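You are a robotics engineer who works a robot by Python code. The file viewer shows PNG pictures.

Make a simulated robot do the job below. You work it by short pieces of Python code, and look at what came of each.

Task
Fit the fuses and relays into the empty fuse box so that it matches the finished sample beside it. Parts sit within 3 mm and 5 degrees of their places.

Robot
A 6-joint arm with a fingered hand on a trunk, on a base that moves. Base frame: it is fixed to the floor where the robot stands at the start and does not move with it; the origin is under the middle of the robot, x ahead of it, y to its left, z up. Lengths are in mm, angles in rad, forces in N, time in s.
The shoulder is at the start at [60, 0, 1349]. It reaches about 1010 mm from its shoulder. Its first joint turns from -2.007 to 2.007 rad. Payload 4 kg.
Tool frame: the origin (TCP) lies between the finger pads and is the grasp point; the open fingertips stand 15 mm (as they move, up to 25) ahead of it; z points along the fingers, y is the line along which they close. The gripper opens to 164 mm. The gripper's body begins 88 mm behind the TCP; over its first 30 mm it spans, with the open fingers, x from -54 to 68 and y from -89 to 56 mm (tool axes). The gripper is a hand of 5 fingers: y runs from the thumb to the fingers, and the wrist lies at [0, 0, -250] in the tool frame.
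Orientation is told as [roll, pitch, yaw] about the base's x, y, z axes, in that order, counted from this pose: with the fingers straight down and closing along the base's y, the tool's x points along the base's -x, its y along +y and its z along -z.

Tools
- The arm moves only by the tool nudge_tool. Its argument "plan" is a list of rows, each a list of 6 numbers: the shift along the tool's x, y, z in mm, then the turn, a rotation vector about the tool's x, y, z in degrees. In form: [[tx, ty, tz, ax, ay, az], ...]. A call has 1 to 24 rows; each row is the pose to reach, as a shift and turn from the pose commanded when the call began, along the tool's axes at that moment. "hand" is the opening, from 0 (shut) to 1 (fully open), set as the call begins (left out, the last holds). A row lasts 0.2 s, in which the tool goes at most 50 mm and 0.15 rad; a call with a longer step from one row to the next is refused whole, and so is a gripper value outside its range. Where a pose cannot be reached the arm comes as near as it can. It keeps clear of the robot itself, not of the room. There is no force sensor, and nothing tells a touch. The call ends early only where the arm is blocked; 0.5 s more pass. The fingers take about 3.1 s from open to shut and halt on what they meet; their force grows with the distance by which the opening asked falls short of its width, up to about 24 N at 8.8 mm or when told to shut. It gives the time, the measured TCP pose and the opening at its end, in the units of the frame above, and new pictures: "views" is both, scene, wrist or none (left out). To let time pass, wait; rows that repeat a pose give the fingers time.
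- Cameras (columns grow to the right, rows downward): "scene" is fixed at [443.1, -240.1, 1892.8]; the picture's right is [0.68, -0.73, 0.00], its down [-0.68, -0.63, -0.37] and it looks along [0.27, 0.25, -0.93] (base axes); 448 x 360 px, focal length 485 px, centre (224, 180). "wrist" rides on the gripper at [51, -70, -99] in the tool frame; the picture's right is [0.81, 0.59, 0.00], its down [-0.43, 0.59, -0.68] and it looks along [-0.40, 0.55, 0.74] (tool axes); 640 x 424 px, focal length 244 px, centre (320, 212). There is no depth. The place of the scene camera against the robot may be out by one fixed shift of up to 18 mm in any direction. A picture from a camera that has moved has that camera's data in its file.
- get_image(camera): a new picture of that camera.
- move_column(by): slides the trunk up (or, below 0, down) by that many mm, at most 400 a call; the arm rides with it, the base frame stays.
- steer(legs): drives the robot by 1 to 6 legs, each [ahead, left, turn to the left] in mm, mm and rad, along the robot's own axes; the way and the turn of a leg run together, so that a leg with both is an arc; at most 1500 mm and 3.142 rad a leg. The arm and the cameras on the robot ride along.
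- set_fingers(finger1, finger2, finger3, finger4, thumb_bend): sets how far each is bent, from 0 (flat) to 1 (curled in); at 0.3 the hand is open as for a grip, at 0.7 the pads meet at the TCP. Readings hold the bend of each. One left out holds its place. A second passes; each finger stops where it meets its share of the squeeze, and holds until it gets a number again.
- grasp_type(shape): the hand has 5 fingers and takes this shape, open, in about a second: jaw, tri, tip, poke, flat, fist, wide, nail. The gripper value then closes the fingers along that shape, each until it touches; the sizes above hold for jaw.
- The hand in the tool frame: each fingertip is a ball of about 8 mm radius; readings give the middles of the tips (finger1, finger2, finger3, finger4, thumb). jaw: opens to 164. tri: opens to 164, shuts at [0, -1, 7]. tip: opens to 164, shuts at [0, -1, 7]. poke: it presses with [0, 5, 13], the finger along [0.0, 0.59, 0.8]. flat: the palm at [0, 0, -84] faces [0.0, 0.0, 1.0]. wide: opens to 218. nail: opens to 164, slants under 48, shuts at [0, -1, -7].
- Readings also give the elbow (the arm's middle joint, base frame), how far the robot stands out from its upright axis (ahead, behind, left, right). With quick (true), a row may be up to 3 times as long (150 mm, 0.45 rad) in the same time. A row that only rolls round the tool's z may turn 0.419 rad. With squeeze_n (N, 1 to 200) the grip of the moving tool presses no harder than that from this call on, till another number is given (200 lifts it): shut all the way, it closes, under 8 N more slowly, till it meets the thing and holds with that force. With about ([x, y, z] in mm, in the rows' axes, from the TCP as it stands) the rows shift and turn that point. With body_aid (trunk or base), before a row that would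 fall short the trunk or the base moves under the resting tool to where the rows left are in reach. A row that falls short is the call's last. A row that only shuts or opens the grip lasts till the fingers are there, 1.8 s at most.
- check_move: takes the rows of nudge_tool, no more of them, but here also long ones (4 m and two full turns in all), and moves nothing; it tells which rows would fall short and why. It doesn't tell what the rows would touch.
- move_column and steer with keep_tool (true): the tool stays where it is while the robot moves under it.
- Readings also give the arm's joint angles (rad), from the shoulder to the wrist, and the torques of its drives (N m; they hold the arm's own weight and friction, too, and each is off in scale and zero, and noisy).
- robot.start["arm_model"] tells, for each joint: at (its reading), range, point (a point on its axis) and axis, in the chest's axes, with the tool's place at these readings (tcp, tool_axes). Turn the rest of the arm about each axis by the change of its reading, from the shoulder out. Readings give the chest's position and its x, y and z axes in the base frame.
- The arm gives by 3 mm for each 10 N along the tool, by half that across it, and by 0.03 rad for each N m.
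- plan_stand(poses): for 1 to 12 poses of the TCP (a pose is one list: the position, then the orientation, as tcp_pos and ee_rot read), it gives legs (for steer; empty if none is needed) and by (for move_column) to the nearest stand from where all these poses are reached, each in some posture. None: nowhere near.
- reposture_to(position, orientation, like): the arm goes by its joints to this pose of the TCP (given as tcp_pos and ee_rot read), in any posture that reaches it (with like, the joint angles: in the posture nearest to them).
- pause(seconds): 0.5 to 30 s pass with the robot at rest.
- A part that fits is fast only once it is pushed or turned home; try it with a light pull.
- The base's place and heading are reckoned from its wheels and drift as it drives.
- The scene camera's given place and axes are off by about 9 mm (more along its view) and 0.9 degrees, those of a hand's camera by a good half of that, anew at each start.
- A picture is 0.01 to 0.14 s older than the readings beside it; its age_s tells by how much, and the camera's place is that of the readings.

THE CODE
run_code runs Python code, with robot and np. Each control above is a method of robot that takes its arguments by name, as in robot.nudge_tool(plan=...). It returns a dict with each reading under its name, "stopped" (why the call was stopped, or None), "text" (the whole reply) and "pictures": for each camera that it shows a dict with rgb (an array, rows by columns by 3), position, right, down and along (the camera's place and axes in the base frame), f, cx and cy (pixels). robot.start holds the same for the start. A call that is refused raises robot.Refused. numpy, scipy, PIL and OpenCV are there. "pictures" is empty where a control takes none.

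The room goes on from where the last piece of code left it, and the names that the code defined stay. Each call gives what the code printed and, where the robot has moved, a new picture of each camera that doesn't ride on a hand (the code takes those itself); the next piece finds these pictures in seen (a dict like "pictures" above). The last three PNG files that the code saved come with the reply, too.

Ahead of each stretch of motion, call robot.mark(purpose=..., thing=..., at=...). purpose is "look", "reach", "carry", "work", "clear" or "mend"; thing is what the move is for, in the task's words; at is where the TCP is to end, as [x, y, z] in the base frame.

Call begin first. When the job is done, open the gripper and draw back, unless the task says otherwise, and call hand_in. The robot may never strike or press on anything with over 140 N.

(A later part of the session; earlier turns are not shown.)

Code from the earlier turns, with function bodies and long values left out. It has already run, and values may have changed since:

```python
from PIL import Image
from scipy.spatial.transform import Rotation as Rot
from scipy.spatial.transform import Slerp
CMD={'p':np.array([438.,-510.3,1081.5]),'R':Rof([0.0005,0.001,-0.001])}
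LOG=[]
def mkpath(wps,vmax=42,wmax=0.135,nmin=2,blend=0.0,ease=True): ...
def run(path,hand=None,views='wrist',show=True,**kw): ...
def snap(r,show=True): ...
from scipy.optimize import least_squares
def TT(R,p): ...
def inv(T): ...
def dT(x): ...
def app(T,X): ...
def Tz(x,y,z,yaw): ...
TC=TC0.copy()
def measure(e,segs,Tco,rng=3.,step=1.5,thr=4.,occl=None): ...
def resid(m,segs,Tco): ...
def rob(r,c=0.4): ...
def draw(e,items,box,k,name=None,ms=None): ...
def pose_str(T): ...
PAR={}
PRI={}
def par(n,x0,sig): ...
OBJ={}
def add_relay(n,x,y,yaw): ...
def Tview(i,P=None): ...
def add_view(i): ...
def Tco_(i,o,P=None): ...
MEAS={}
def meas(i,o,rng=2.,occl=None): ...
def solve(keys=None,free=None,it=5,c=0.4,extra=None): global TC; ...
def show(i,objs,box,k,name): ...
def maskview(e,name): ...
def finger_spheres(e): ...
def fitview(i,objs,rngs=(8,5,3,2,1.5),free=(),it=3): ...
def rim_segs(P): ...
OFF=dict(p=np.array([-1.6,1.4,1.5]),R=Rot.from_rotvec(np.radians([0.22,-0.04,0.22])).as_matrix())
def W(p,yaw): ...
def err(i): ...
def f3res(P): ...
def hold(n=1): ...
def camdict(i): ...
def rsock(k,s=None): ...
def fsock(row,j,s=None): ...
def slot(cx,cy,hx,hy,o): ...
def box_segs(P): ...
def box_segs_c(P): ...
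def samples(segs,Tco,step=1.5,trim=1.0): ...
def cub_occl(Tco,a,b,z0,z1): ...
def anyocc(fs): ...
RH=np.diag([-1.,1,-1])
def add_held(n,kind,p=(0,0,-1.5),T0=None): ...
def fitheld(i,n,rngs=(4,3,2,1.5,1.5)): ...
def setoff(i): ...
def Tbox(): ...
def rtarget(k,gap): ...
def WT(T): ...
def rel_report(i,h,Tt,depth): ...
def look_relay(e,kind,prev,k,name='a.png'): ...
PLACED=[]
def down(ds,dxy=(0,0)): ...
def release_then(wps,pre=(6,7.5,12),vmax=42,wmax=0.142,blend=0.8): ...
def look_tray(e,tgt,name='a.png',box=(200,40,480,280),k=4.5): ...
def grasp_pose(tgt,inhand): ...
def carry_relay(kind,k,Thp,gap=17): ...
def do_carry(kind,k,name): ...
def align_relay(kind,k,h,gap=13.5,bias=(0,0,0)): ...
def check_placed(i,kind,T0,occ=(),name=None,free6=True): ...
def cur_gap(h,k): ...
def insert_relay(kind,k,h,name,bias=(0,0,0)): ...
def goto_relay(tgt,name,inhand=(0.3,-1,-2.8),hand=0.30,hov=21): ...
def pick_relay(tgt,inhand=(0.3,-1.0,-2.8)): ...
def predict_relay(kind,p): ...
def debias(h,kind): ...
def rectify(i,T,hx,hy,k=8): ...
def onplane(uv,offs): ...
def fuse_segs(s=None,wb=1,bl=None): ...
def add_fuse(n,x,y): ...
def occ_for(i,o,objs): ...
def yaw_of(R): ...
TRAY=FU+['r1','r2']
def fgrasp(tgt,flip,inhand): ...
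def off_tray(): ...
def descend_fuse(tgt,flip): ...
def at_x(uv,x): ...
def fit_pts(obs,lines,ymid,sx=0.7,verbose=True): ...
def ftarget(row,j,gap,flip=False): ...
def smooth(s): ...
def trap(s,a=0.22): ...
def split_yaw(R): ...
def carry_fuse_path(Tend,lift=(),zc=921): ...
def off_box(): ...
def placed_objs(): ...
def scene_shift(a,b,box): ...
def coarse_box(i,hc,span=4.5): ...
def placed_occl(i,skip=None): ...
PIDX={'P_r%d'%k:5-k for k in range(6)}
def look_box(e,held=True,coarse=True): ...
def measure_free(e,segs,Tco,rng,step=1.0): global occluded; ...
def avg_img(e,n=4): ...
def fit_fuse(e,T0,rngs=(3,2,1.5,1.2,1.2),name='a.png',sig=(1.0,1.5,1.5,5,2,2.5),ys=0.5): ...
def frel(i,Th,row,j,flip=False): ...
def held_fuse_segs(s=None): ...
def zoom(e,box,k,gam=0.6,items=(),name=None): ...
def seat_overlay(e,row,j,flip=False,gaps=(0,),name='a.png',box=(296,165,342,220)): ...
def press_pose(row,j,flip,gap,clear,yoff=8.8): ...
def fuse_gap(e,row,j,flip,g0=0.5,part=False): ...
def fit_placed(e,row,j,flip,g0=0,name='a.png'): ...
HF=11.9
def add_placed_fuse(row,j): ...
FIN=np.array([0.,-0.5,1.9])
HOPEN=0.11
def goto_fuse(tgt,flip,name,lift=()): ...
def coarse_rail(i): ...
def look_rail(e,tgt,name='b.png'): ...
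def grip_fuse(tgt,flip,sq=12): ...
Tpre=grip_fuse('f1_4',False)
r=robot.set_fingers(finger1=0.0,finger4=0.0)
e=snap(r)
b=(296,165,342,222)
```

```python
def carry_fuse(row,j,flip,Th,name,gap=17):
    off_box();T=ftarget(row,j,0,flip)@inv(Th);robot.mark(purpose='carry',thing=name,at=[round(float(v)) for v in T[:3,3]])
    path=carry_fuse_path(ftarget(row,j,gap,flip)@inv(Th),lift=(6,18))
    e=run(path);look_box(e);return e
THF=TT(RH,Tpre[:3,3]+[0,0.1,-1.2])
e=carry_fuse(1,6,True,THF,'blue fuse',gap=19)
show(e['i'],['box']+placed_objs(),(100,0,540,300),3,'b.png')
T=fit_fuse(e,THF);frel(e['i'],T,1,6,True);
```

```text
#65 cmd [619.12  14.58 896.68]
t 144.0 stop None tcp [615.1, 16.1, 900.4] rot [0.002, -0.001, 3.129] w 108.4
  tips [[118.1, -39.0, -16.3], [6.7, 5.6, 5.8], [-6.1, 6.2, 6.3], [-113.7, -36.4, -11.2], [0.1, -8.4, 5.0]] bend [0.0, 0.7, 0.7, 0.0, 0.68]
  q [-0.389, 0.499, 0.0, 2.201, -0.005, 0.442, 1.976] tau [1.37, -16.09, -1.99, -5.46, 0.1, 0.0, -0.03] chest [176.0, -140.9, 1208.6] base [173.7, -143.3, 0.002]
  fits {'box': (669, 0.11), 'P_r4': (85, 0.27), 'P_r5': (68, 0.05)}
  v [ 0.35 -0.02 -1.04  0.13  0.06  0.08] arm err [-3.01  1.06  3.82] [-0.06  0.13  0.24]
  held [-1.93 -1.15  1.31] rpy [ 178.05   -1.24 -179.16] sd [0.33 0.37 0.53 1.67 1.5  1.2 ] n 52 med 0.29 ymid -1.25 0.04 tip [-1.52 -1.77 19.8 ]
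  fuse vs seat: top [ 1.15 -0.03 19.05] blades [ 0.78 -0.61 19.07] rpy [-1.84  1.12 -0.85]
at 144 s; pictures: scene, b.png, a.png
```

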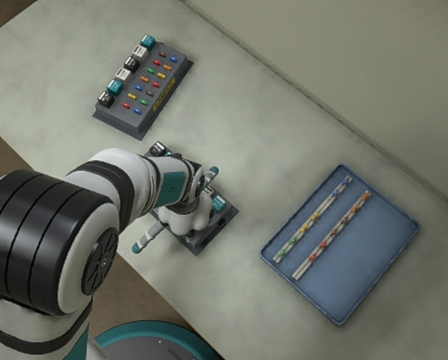

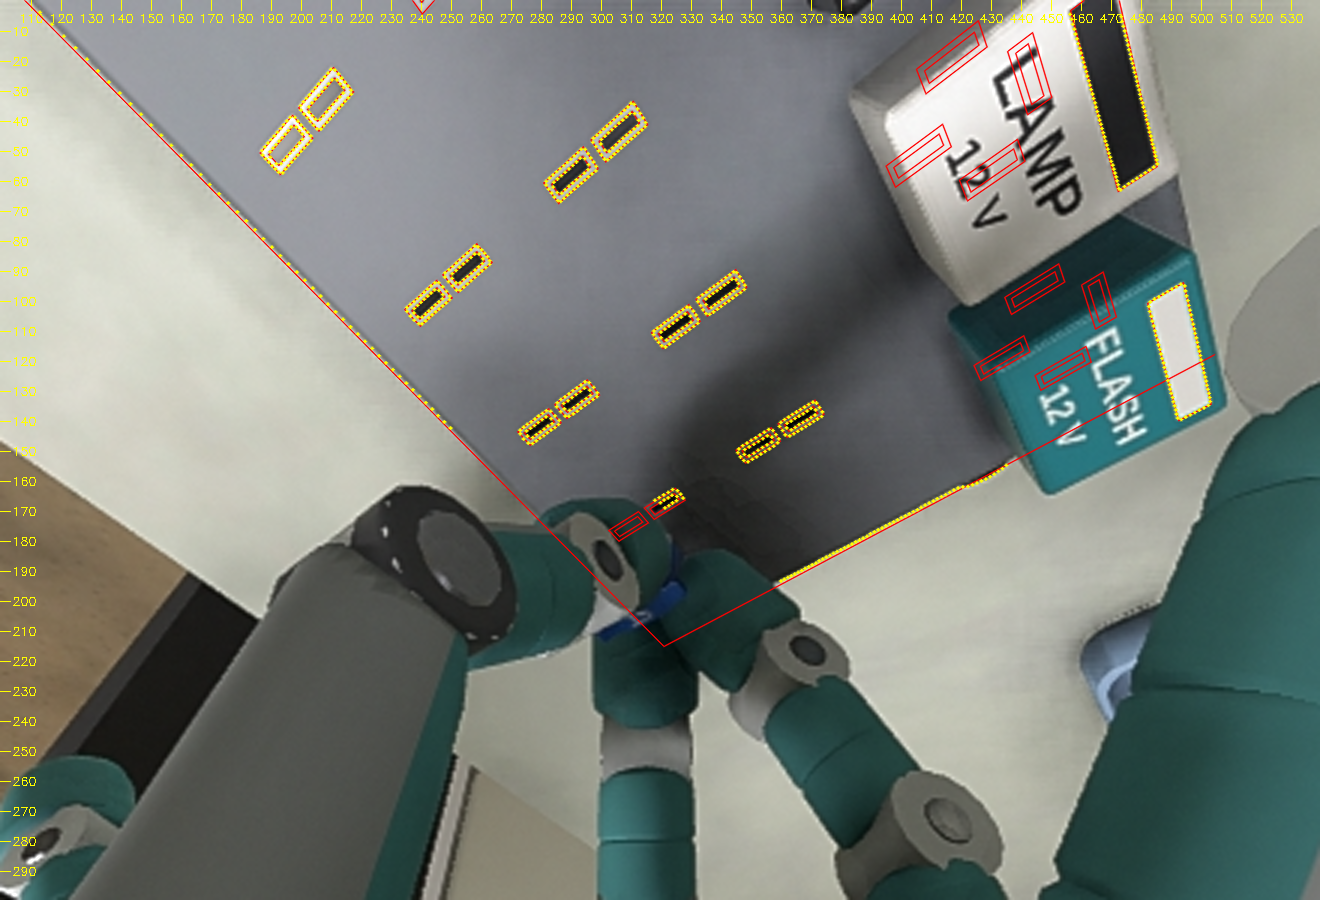

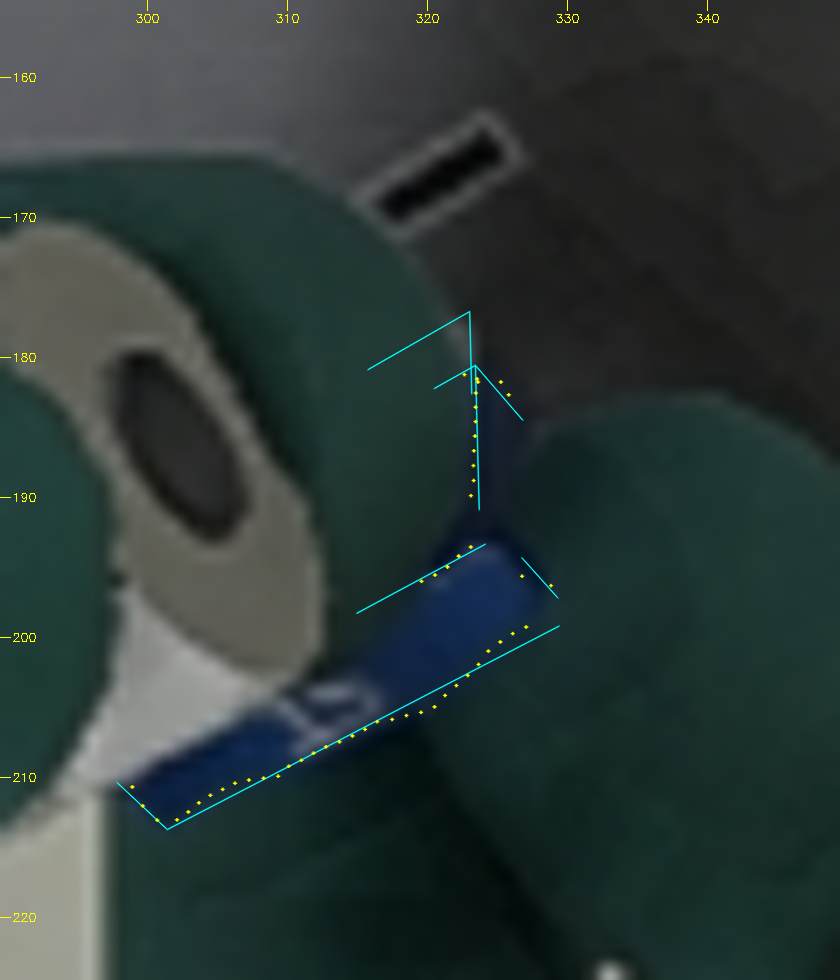

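```python
def held_fuse_segs(s=None):
    a,b,t,a2,b2,h=PAR['fs'] if s is None else s
    return [((-3.8,b,0),(-0.8,b,0),None,0,None,1),((-a,-0.8,-1.2),(-a,b*0.7,-1.2),None,0,None,1.0),((a,-b*0.5,0),(a,b*0.9,0),None,0,None,1.3),((-a,-b,0),(-5.5,-b,0),None,0,None,1.3),
            ((-a2,-b2,-h),(-a2,b2*0.8,-h),None,0,None,1.5),((-a2,-b2,-h),(-a2,-b2,-3),None,0,None,0.5),((-a2,-b2,-h),(-a2+2.0,-b2,-h),None,0,None,0.7)]
def fit_fuse(e,T0,rngs=(2.5,2,1.5,1.2,1.2),name='a.png',sig=(0.45,1.5,1.2,4,1.2,1.5),ys=0.45):
    avg_img(e);segs=held_fuse_segs();Ci=inv(TC);x=np.zeros(6);sig=np.array(sig)
    sub=e['im'][170:220,295:340];g=np.clip(255*(e['im']/np.percentile(sub,98))**0.65*0.8,0,400).astype(np.float32);eg=dict(im=g,r=e['r'],pic=dict(rgb=np.clip(g,0,255).astype(np.uint8)))
    tp=np.array(e['r']['fingertips']);ymid=(tp[4,1]+(tp[1,1]+tp[2,1])/2)/2
    for rg in rngs:
        m=measure_free(eg,segs,Ci@T0@dT(x),rg,step=0.8)
        def f(x):
            Th=T0@dT(x);return np.r_[rob(resid(m,segs,Ci@Th),max(.35,rg/4))/0.6,x/sig,(np.array([0,ymid,6.5])-Th[:3,3])@Th[:3,1]/ys]
        s=least_squares(f,x);x=s.x
    T=T0@dT(x);sd=np.sqrt(np.diag(np.linalg.inv(s.jac.T@s.jac)));r=resid(m,segs,Ci@T)/m['w']
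    print('  held',pose_str(T),'sd',sd,'n',len(r),'med',round(np.median(np.abs(r)),2),'ymid',round(ymid,2),round(f(x)[-1]*ys,2),'tip',app(T,[0,0,-18.5]))
    if name:
        b=(294,165,340,222);Image.fromarray(np.hstack([draw(eg,[],b,13),draw(eg,[(segs+fuse_segs(bl=PAR['bl'])[-4:-2],Ci@T,(0,255,255))],b,13,None,[m])])).save(name)
    return T
T=fit_fuse(LOG[65],THF,name='b.png');frel(65,T,1,6,True)
setoff(65)
e=run(mkpath([WT(ftarget(1,6,8.7,True)@inv(T))],vmax=8,wmax=0.06))
look_box(e);T2=fit_fuse(e,THF);frel(e['i'],T2,1,6,True);
```

```text
held [-1.38 -1.11  0.7 ] rpy [178.51   0.45 179.05] sd [0.26 0.32 0.46 1.77 0.96 1.28] n 35 med 0.22 ymid -1.25 0.04 tip [-1.53 -1.59 19.19]
  fuse vs seat: top [ 0.6   0.   19.66] blades [ 0.79 -0.44 19.67] rpy [-1.39 -0.58  0.93]
#66 cmd [619.69  14.57 885.76]
t 145.2 stop None tcp [616.2, 15.4, 888.3] rot [0.025, 0.013, 3.116] w 101.9
  tips [[112.0, -36.4, -11.3], [6.7, 5.6, 5.8], [-6.1, 6.2, 6.3], [-113.7, -36.4, -11.2], [0.1, -8.4, 5.0]] bend [0.0, 0.7, 0.7, 0.0, 0.68]
  q [-0.405, 0.529, 0.0, 2.197, -0.068, 0.414, 2.065] tau [0.83, -16.66, -2.39, -5.78, -0.08, -0.07, 0.15] chest [176.1, -140.8, 1208.6] base [173.8, -143.3, 0.002]
  fits {'box': (673, 0.14), 'P_r4': (90, 0.25), 'P_r5': (27, 0.08)}
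  v [0.79 0.09 0.31 0.16 0.06 0.02] arm err [-3.29  0.72  3.42] [ 0.07 -0.15  0.32]
  held [-1.39 -1.27  0.8 ] rpy [177.74  -0.14 179.51] sd [0.24 0.32 0.48 1.88 0.92 1.3 ] n 36 med 0.24 ymid -1.25 0.25 tip [-1.35 -2.   19.29]
  fuse vs seat: top [0.28 0.19 8.2 ] blades [-0.  -0.1  8.2] rpy [-0.9   0.87 -0.36]
at 145 s; pictures: scene, b.png, a.png
```

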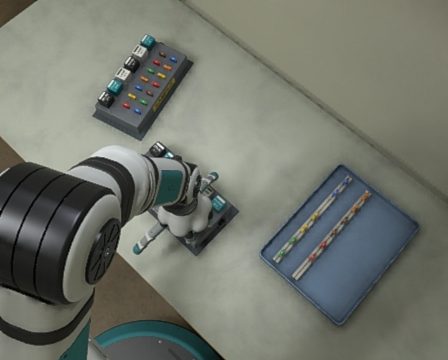

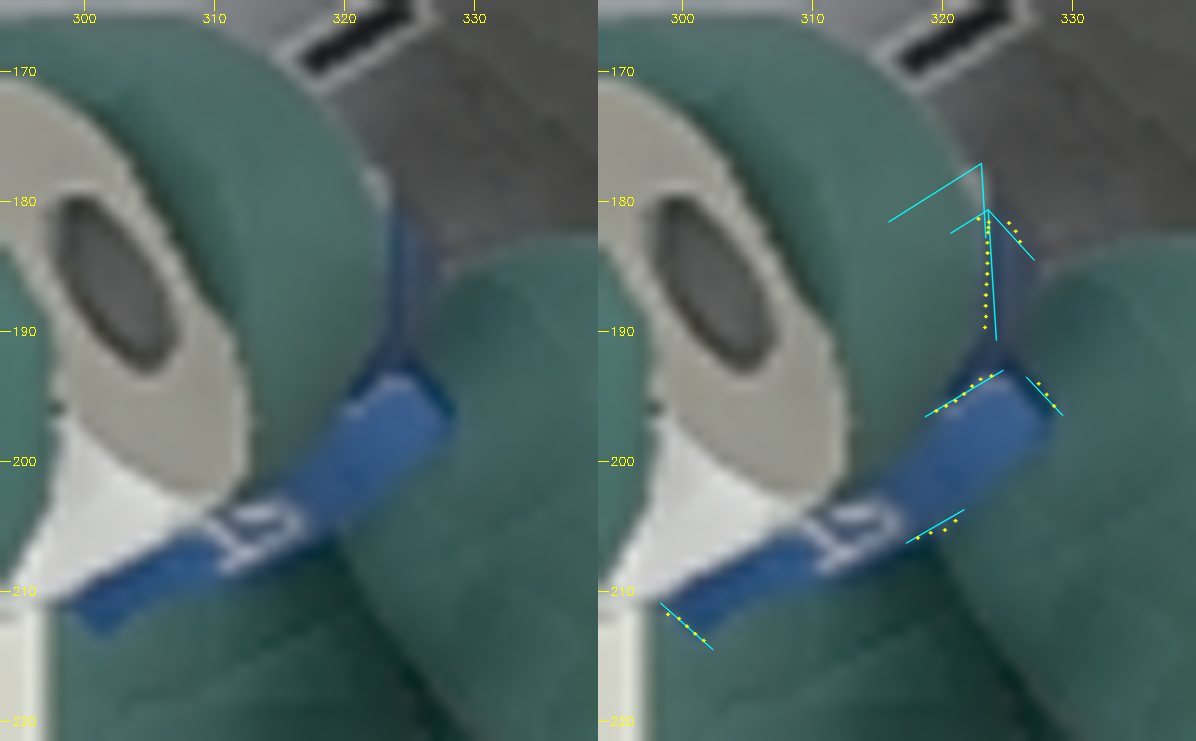

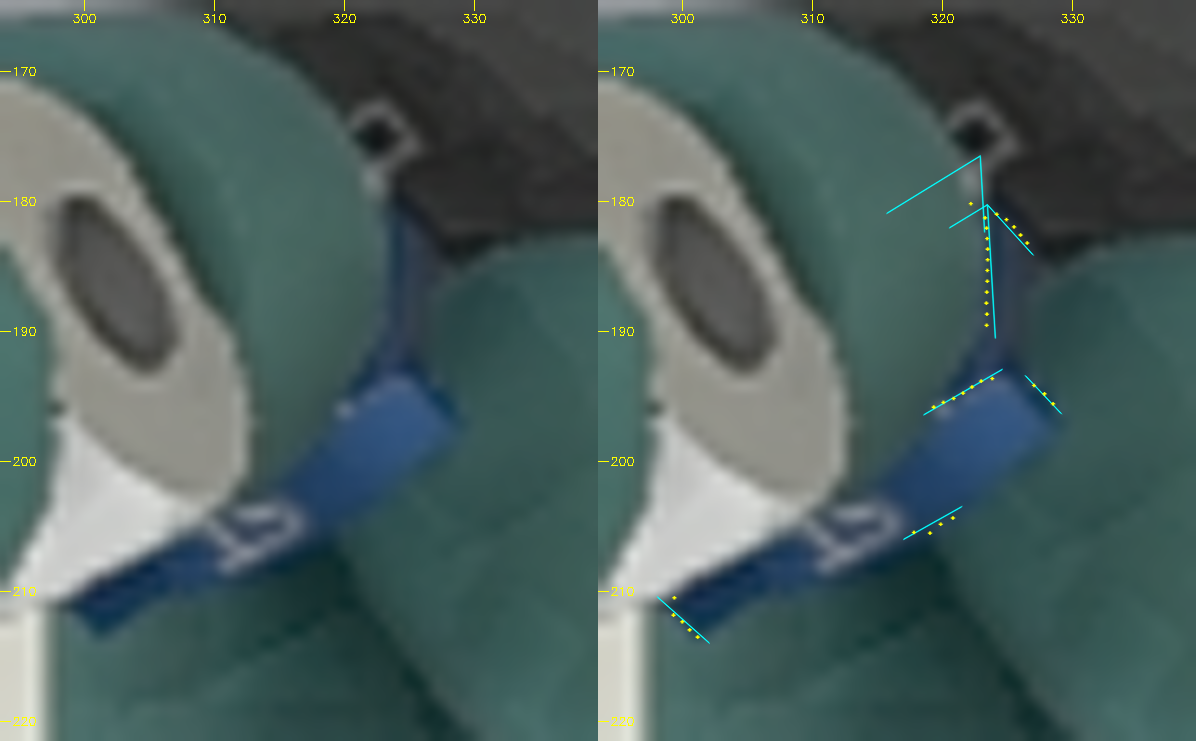

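```python
robot.mark(purpose='work',thing='blue fuse',at=[616,16,881])
e=run(down([2.5,5,7.5,9.3]))
look_box(e);i=e['i'];print('tool over box top',Tview(i)[2,3]-PAR['box'][2],pose_str(inv(Tview(i))@ftarget(1,6,0,True)))
T3=fit_fuse(e,T2@Tz(0,0,1.5,0),name='b.png',sig=(0.45,1.5,2.5,4,1.2,1.5));frel(i,T3,1,6,True)
seat_overlay(e,1,6,True,gaps=(3,6.5),box=(294,165,340,220))
```

```text
#67 cmd [619.69  14.57 876.46]
t 146.4 stop None tcp [617.8, 14.3, 883.0] rot [0.025, 0.014, 3.116] w 101.5
  tips [[112.0, -36.4, -11.3], [6.4, 6.4, 6.5], [-6.2, 7.5, 6.6], [-113.7, -36.4, -11.2], [0.7, -7.9, 4.3]] bend [0.0, 0.7, 0.69, 0.0, 0.68]
  q [-0.403, 0.548, 0.0, 2.192, -0.072, 0.398, 2.068] tau [0.39, -14.68, -1.52, -4.77, 0.17, -0.33, -0.06] chest [175.5, -141.1, 1208.7] base [173.7, -143.3, 0.002]
  fits {'box': (659, 0.15), 'P_r4': (96, 0.25), 'P_r5': (6, 0.13)}
  v [ 0.95 -0.23 -0.37  0.12  0.11  0.09] arm err [-2.89  0.62  6.35] [ 0.15 -0.31  0.3 ]
tool over box top 14.57127525497765 [-1.55 -1.58  2.61] rpy [178.72   0.89 179.11]
  held [-1.18 -0.15 -1.38] rpy [177.15   0.04 178.99] sd [0.25 0.34 0.44 1.87 0.93 1.27] n 35 med 0.26 ymid -0.48 0.09 tip [-1.21 -1.07 17.1 ]
  fuse vs seat: top [-0.28  1.34  4.03] blades [-0.55  0.84  4.04] rpy [-1.57  0.85  0.13]
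at 146 s; pictures: scene, b.png, a.png
```

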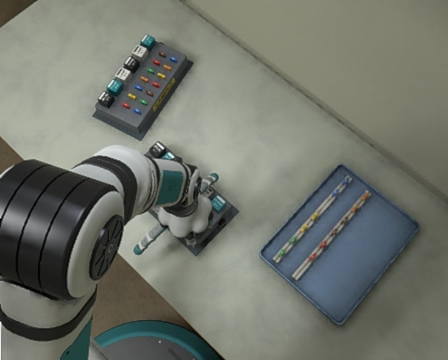

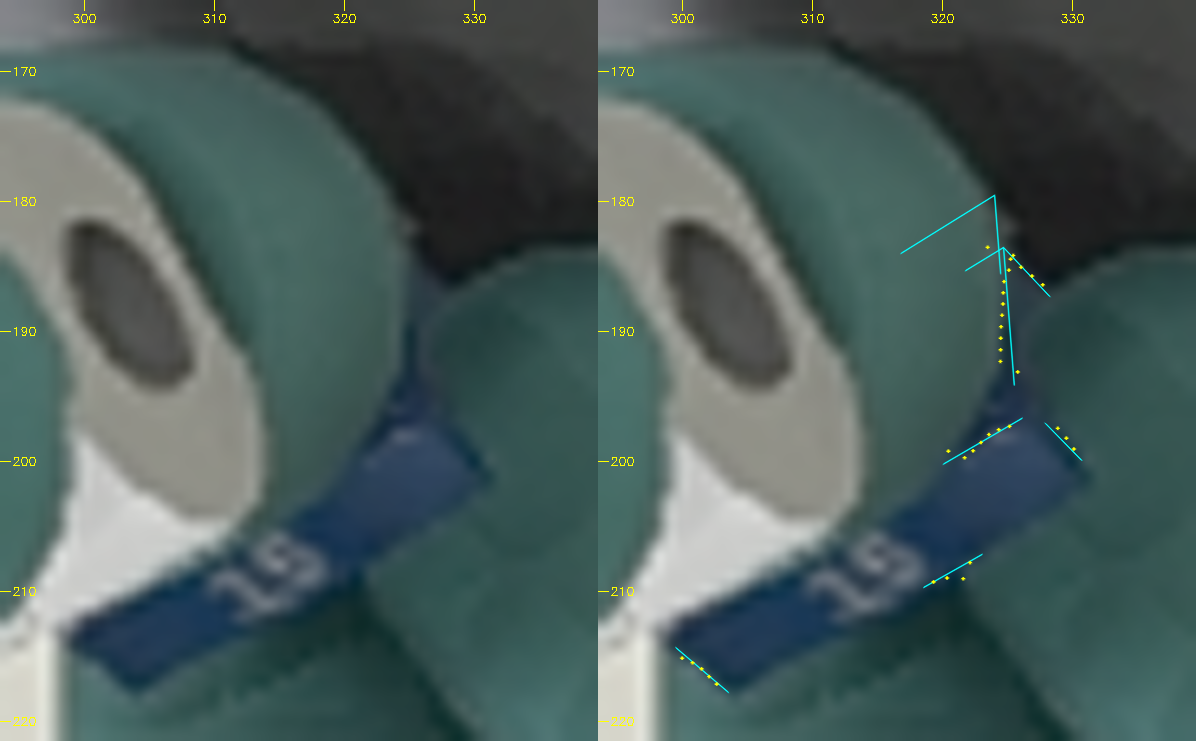

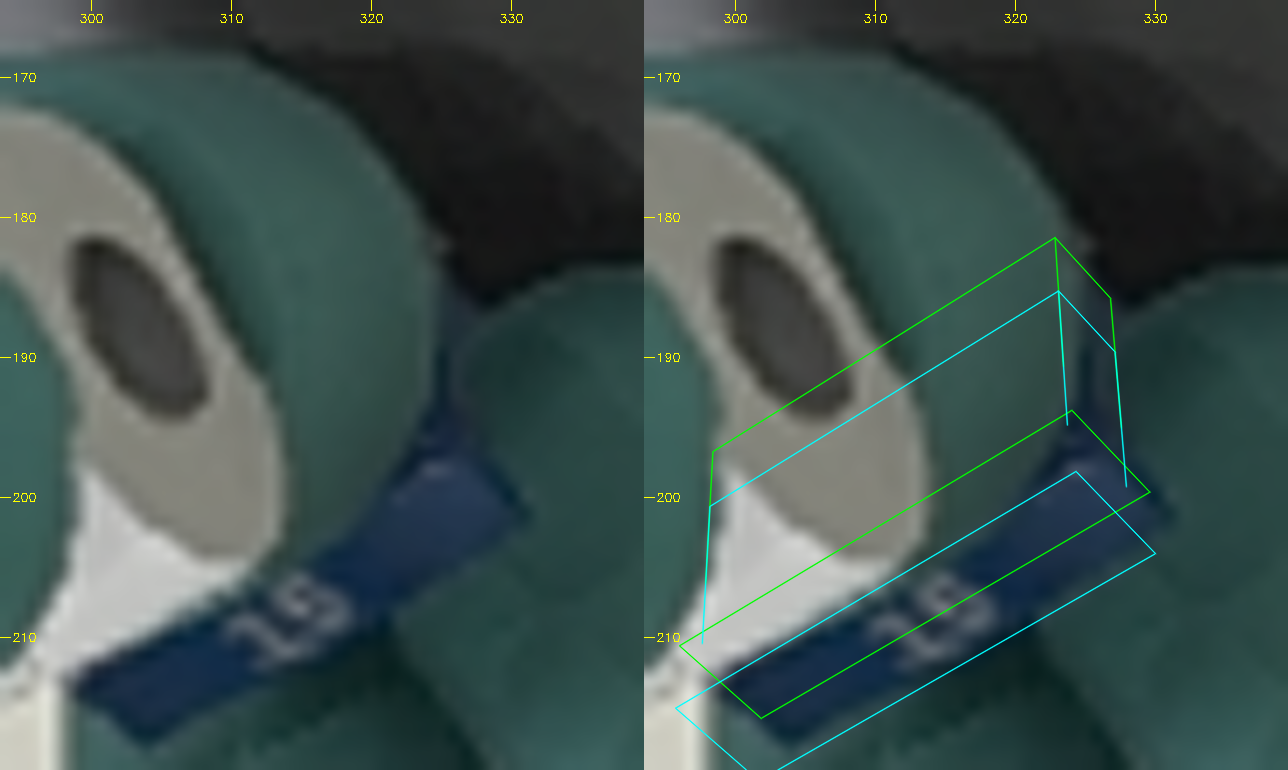

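```python
def to_press(row,j,flip,free_err):
    OFF['p']=np.array(free_err[0]);OFF['R']=Rot.from_rotvec(np.radians(free_err[1])).as_matrix()
    pt,Rt=WT(press_pose(row,j,flip,4.0,2.6,10.5));p0,R_0=CMD['p'].copy(),CMD['R'].copy()
    sl=Slerp([0,1],Rot.from_matrix([R_0,Rt]));H=pt[2]-p0[2]
    path=[(p0+[0,0,3],R_0),(p0+[0,0,4.5],R_0),(p0+[0,0,13],R_0),(p0+[0,0,H-0.5],sl([0.4]).as_matrix()[0]),(np.r_[(p0+(pt-p0)*0.55)[:2],pt[2]+0.5],Rt),(pt,Rt)]
    e=run(path,hand=0.07,show=False);look_box(e);print('  bend',e['r']['bend'],e['r']['fingertips'][1:3])
    print('  seat in tool',pose_str(inv(Tview(e['i']))@ftarget(row,j,0,flip)))
    return fit_placed(e,row,j,flip,3.7)
def press_home(row,j,flip,g):
    e=LOG[-1];setoff(e['i']);tp=np.array(e['r']['fingertips']);yt=0.5*11.4+0.5*(tp[1,1]+tp[2,1])/2
    def pose(h,dy): return WT(ftarget(row,j,0,flip)@inv(TT(RH,[0,yt-0.8-dy,h-HF])))
    h0=Tview(e['i'])[2,3]-PAR['box'][2]
    e=run([pose(h0-2,0),pose(28,0.2),pose(24,0.8),pose(21,1.3),pose(18.8,1.6)],show=False);look_box(e);i=e['i']
    print('  pressed: tool over box',round(Tview(i)[2,3]-PAR['box'][2],2),'tips',e['r']['fingertips'][1:3],'tau',e['r']['joint torques'][1:4:2],'gap',fuse_gap(e,row,j,flip))
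    seat_overlay(e,row,j,flip,gaps=(0,),box=(306,165,352,220),name='b.png')
fe=err(66)
x=to_press(1,6,True,fe)
```

```text
fits {'box': (717, 0.11), 'P_r4': (90, 0.23)}
  v [ 0.99 -0.61 -0.5   0.09  0.11 -0.03] arm err [-3.94  1.3   3.61] [ 0.16  0.22 -0.04]
  bend [0.0, 0.67, 0.67, 0.0, 0.67] [[8.7, 11.0, 6.0], [-8.5, 10.6, 5.5]]
  seat in tool [ 0.86 11.1  21.27] rpy [-179.91   -0.37  179.64]
  placed: base [-0.02  0.05  2.66] rot [-6.79  0.85 -0.51] top [0.16 1.46 2.57] sd [0.23 0.23 0.49 1.63 2.29 1.56] 34
at 148 s; pictures: scene, a.png
```

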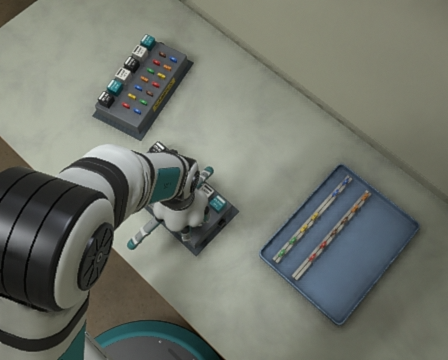

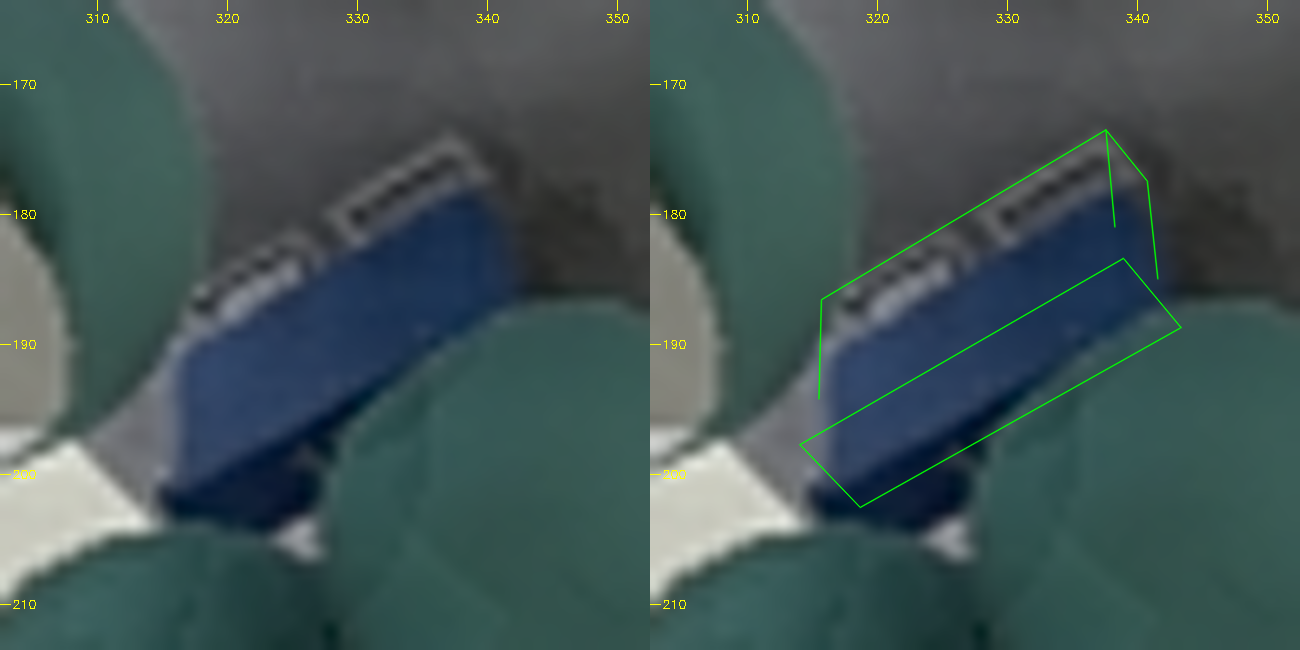

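```python
press_home(1,6,True,3.8)
```

```text
fits {'box': (707, 0.12), 'P_r4': (96, 0.26)}
  v [ 0.14 -0.58 -0.75  0.13  0.11 -0.  ] arm err [-2.57  1.42  9.21] [ 0.07 -0.32  0.07]
  pressed: tool over box 24.4 tips [[7.3, 8.1, 5.5], [-7.7, 8.2, 5.4]] tau [-10.73, -3.18] gap [-0.04  0.03 -0.61]
at 150 s; pictures: scene, b.png
```

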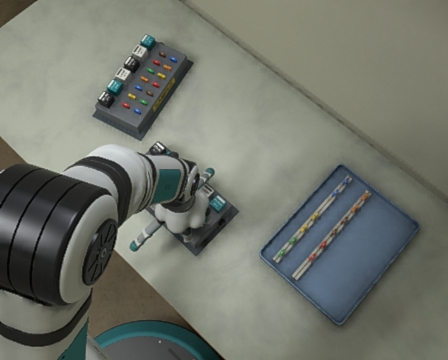

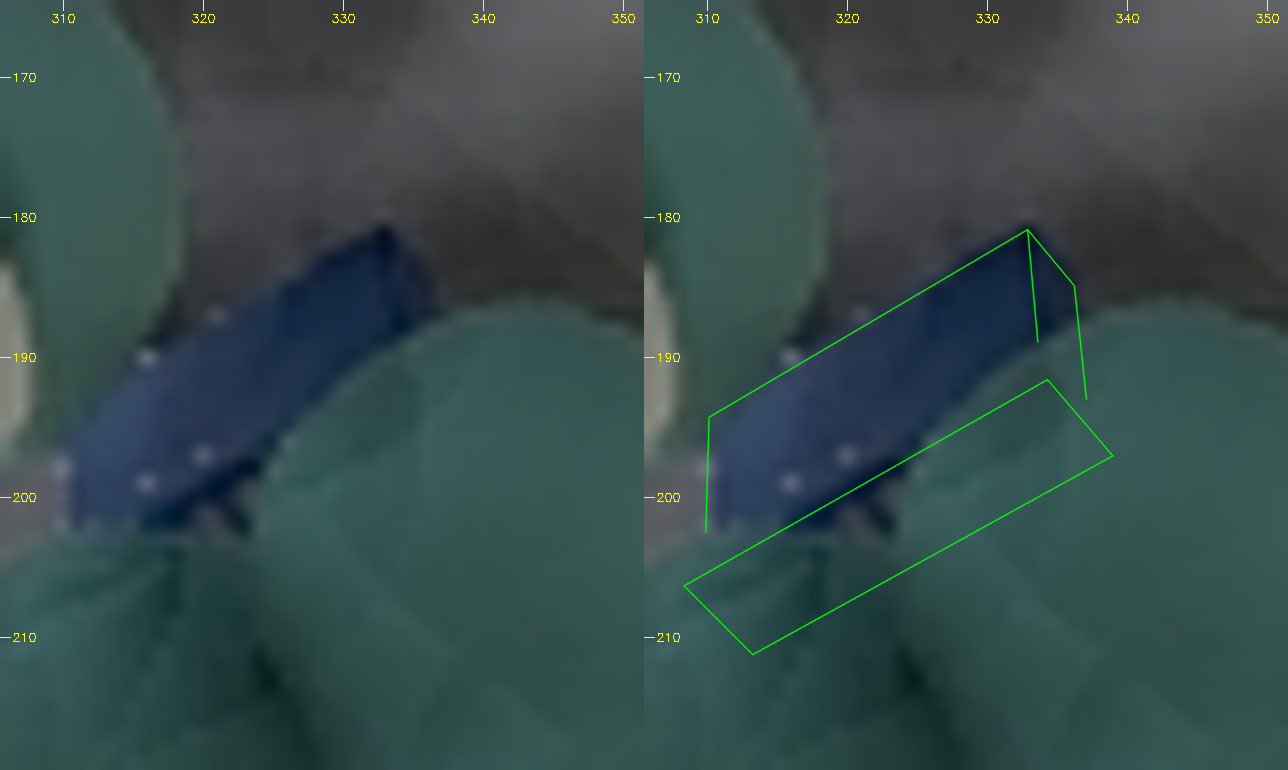

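```python
add_placed_fuse(1,6)
COL={'f1_0':'green','f1_1':'green','f1_2':'yellow','f1_3':'yellow','f1_4':'blue','f1_5':'blue','f1_6':'blue','f2_0':'red','f2_1':'red','f2_2':'red','f2_3':'brown','f2_4':'brown','f2_5':'orange','f2_6':'orange'}
WANT=[['red','yellow','blue','orange','green','red','brown'],['blue','green','brown','red','yellow','orange','blue']]
ST={}
def fetch(tgt,row,j,pickflip,hold_idle=None):
    assert COL[tgt]==WANT[row][j]
    name=COL[tgt]+' fuse';ST.clear();ST.update(row=row,j=j,flip=not pickflip,name=name,tgt=tgt)
    q=goto_fuse(tgt,pickflip,name,lift=(7,20));D=inv(Tview(LOG[-1]['i']))@OBJ[tgt]['T'](PAR)
    if q[0]<25 or q[1]>0.45 or np.abs(D[:2,3]-FIN[:2]).max()>3.5: print('CHECK HOVER');return False
    return fetch2(hold_idle)
def fetch2(hold_idle=None):
    tgt,row,j,flip,name=[ST[k] for k in('tgt','row','j','flip','name')]
    Tpre=grip_fuse(tgt,not flip)
    if Tpre is None: return False
    tp=np.array(LOG[-1]['r']['fingertips']);w=(tp[1,1]+tp[2,1])/2-tp[4,1]
    ST['Tpre']=Tpre;ymid=tp[4,1]+w/2
    T=fit_fuse(LOG[-1],TT(RH,[Tpre[0,3],ymid,Tpre[2,3]-1.2]),name='c.png');ST['Th']=T
    if not(12.5<w<17.5) or abs(ymid)>2.5 or tp[[1,2,4],2].mean()<4.8: print('CHECK GRIP',w,ymid);return False
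    if hold_idle if hold_idle is not None else row==1: snap(robot.set_fingers(finger1=0.0,finger4=0.0),False)
    return fetch3()
def fetch3():
    tgt,row,j,flip,name=[ST[k] for k in('tgt','row','j','flip','name')]
    T=ST['Th'];Tp=TT(RH,T[:3,3])@dT(np.array([0,0,0,-1.,0,0]))
    e=carry_fuse(row,j,flip,Tp,name,gap=12.5)
    T=fit_fuse(e,TT(RH,[ST['Tpre'][0,3],T[1,3],T[2,3]]));ST['Th']=T;frel(e['i'],T,row,j,flip);return True
print(fetch('f1_2',0,1,True))
```

```text
#70 cmd [ 792.67 -167.46  866.49]
t 152.7 stop None tcp [790.9, -167.0, 869.9] rot [-0.004, 0.002, 3.126] w 19.4
  tips [[112.9, -36.9, -10.9], [9.8, 14.0, 6.7], [-10.1, 13.9, 6.5], [-113.7, -36.4, -11.2], [0.4, -16.8, 5.8]] bend [0.0, 0.65, 0.66, 0.0, 0.65]
  q [0.049, 0.812, 0.0, 1.695, 0.007, 0.632, 1.534] tau [0.79, -22.7, -1.78, -6.69, 0.12, -0.04, 0.07] chest [176.5, -140.4, 1209.1] base [173.7, -143.3, 0.002]
13
  fits {'f1_0': (6, 0.07), 'f1_1': (38, 0.29), 'f1_2': (38, 0.26), 'f1_3': (85, 0.21), 'f1_5': (64, 0.14), 'f2_3': (71, 0.22), 'f2_4': (83, 0.29), 'r1': (103, 0.07), 'r2': (106, 0.05)}
  v [ 0.12 -0.74 -0.93  0.   -0.01 -0.01] arm err [-2.18  0.81  3.74] [ 0.22 -0.06  0.06]
  target in tool [-0.27 -1.03 20.44] rpy [179.83  -0.1   -0.14]
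  fits {'f1_0': (9, 0.34), 'f1_1': (70, 0.17), 'f1_2': (79, 0.24), 'f1_3': (96, 0.23), 'f2_2': (28, 0.12), 'f2_3': (66, 0.15), 'f2_4': (26, 0.28), 'r1': (105, 0.09), 'r2': (95, 0.1)}
  v [-0.19 -1.87 -0.71  0.05 -0.02  0.06] arm err [-2.62  1.09  2.69] [ 0.39 -0.07 -0.16]
  target in tool [ 0.44 -0.22  0.86] rpy [179.83  -0.01  -0.22]
#72 cmd [ 792.45 -166.87  847.95]
t 156.0 stop None tcp [789.3, -167.0, 851.5] rot [-0.002, 0.002, 3.126] w 3.7
  tips [[94.2, -30.5, 3.4], [5.9, 7.2, 7.7], [-6.5, 7.9, 7.0], [-94.1, -31.3, 2.1], [0.9, -7.3, 4.8]] bend [0.22, 0.69, 0.69, 0.23, 0.69]
  q [0.047, 0.852, 0.0, 1.684, 0.005, 0.602, 1.536] tau [-0.4, -22.37, -1.9, -6.32, 0.29, 0.02, 0.17] chest [176.5, -140.5, 1209.1] base [173.7, -143.3, 0.002]
  held [ 0.34  0.14 -1.27] rpy [-179.69   -0.49 -179.52] sd [0.25 0.33 0.46 1.92 1.03 1.24] n 38 med 0.17 ymid 0.13 -0.05 tip [ 0.5   0.24 17.23]
#73 cmd [651.7  155.27 887.76]
t 161.4 stop None tcp [647.5, 157.9, 888.7] rot [0.016, 0.003, -0.013] w 4.1
  tips [[89.2, -28.9, 5.3], [5.6, 6.3, 5.9], [-5.8, 7.4, 6.5], [-89.3, -28.6, 4.5], [-0.1, -9.2, 6.0]] bend [0.27, 0.7, 0.7, 0.27, 0.69]
  q [-0.616, 0.682, 0.0, 1.883, 0.03, 0.567, -0.965] tau [0.47, -20.36, -1.47, -6.25, -0.02, 0.09, 0.12] chest [176.5, -139.4, 1208.6] base [173.8, -143.3, 0.002]
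  fits {'box': (753, 0.12), 'P_r0': (36, 0.15), 'P_r1': (12, 0.08), 'P_r3': (89, 0.14), 'P_r4': (58, 0.16)}
  v [-1.49 -0.72  0.72  0.12 -0.13  0.07] arm err [-2.34  1.91  2.24] [-0.16  0.08  0.09]
  held [ 0.62 -1.1  -1.6 ] rpy [178.57   0.28 178.74] sd [0.25 0.32 0.47 1.39 0.94 1.23] n 38 med 0.26 ymid -1.17 0.11 tip [ 0.52 -1.56 16.9 ]
  fuse vs seat: top [-0.13 -0.12 11.45] blades [-0.06 -0.33 11.45] rpy [-0.64 -0.23  1.1 ]
True
at 161 s; pictures: scene, b.png, c.png, a.png
```

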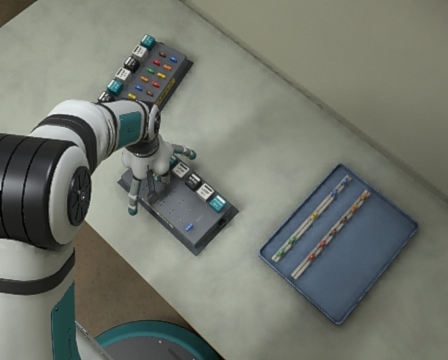

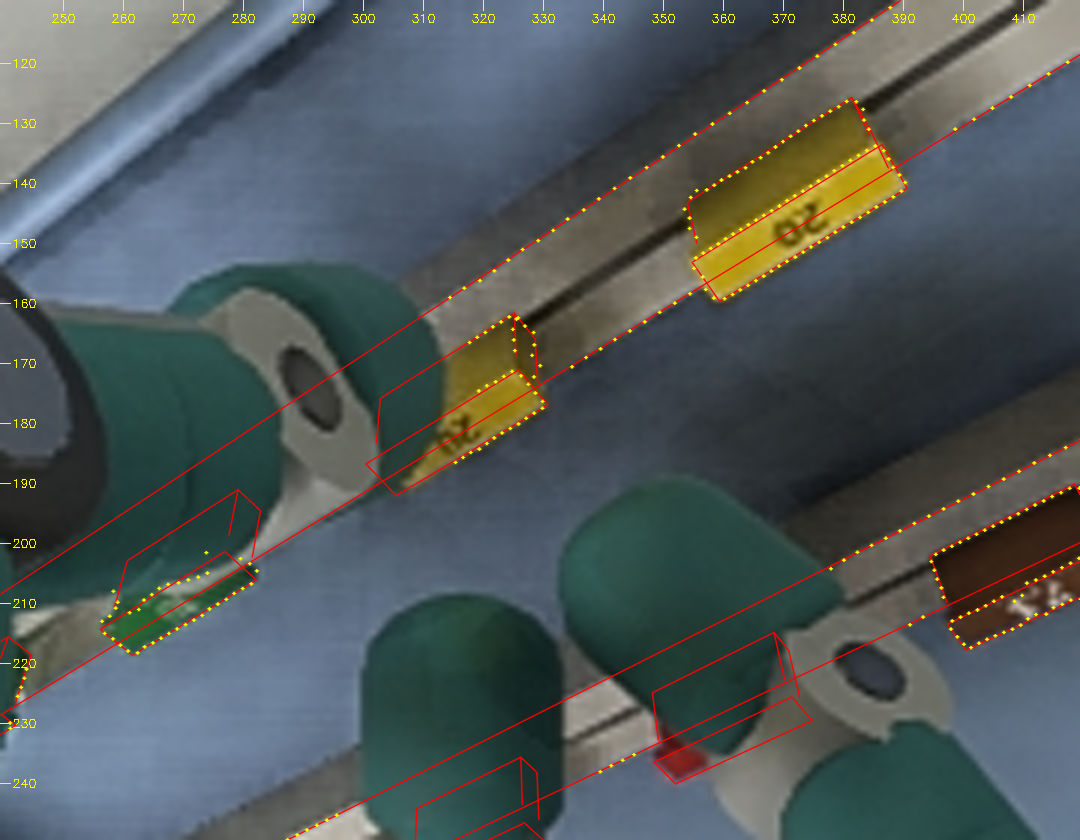

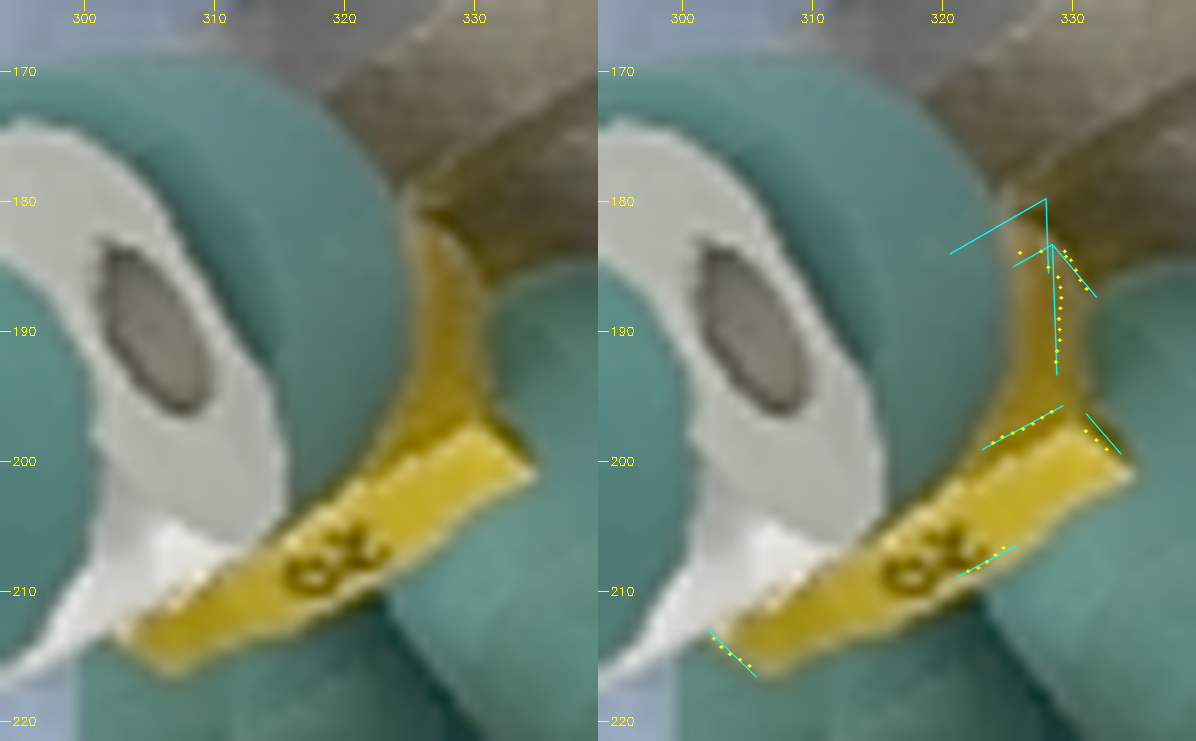

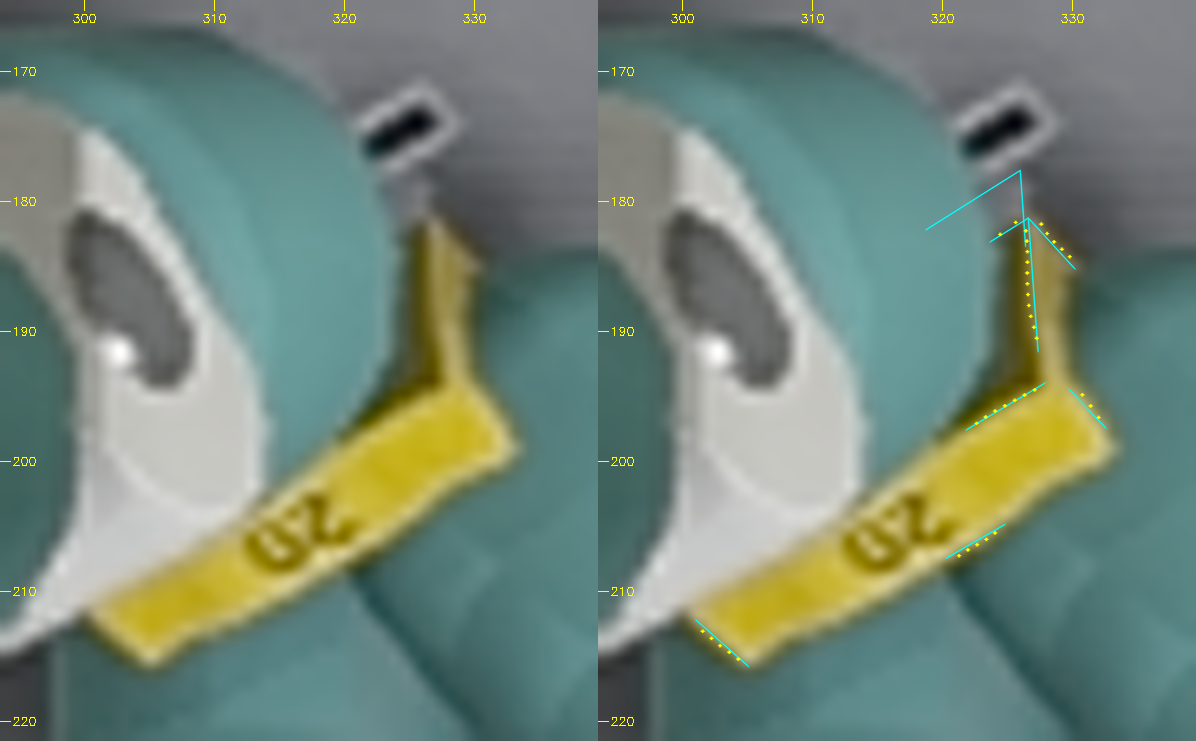

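```python
import inspect
def insert_fuse(i0=None,hend=11.3):
    row,j,flip,name=[ST[k] for k in('row','j','flip','name')]
    i0=LOG[-1]['i'] if i0 is None else i0
    setoff(i0);ST['free']=err(i0);Th=ST['Th']
    D=inv(ftarget(row,j,0,flip))@Tview(i0)@Th;tip=app(D,[0,0,-18.5])+[0,0,18.5]
    T0=ftarget(row,j,0,flip)@inv(Th);h0=T0[2,3]-PAR['box'][2]   # tool over box at gap 0
    robot.mark(purpose='work',thing=name,at=[round(float(v)) for v in T0[:3,3]+[0,0,14.5-h0]])
    gend=hend-h0
    gs=[9,7]+list(np.linspace(7,gend,4)[1:])
    e=run([WT(ftarget(row,j,g,flip)@inv(Th)) for g in gs],show=False);look_box(e);i=e['i']
    print('  inserted: tool over box',round(Tview(i)[2,3]-PAR['box'][2],2),'tips',e['r']['fingertips'],'tau',e['r']['joint torques'][1:4:2],'gap',fuse_gap(e,row,j,flip,4.0))
    seat_overlay(e,row,j,flip,gaps=(4,),name='c.png')
    return e
e=insert_fuse(73)
```

```text
fits {'box': (771, 0.13), 'P_r0': (35, 0.16), 'P_r1': (17, 0.04), 'P_r3': (93, 0.14), 'P_r4': (29, 0.06)}
  v [-1.33 -1.08 -0.54  0.18 -0.08  0.03] arm err [-2.12  1.96  5.79] [-0.11 -0.21  0.13]
  inserted: tool over box 14.85 tips [[89.2, -28.9, 5.3], [5.6, 6.3, 5.9], [-6.3, 6.5, 5.8], [-89.3, -28.6, 4.5], [0.0, -8.5, 4.0]] tau [-17.41, -5.08] gap [ 0.14 -0.1   5.25]
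at 163 s; pictures: scene, c.png
```

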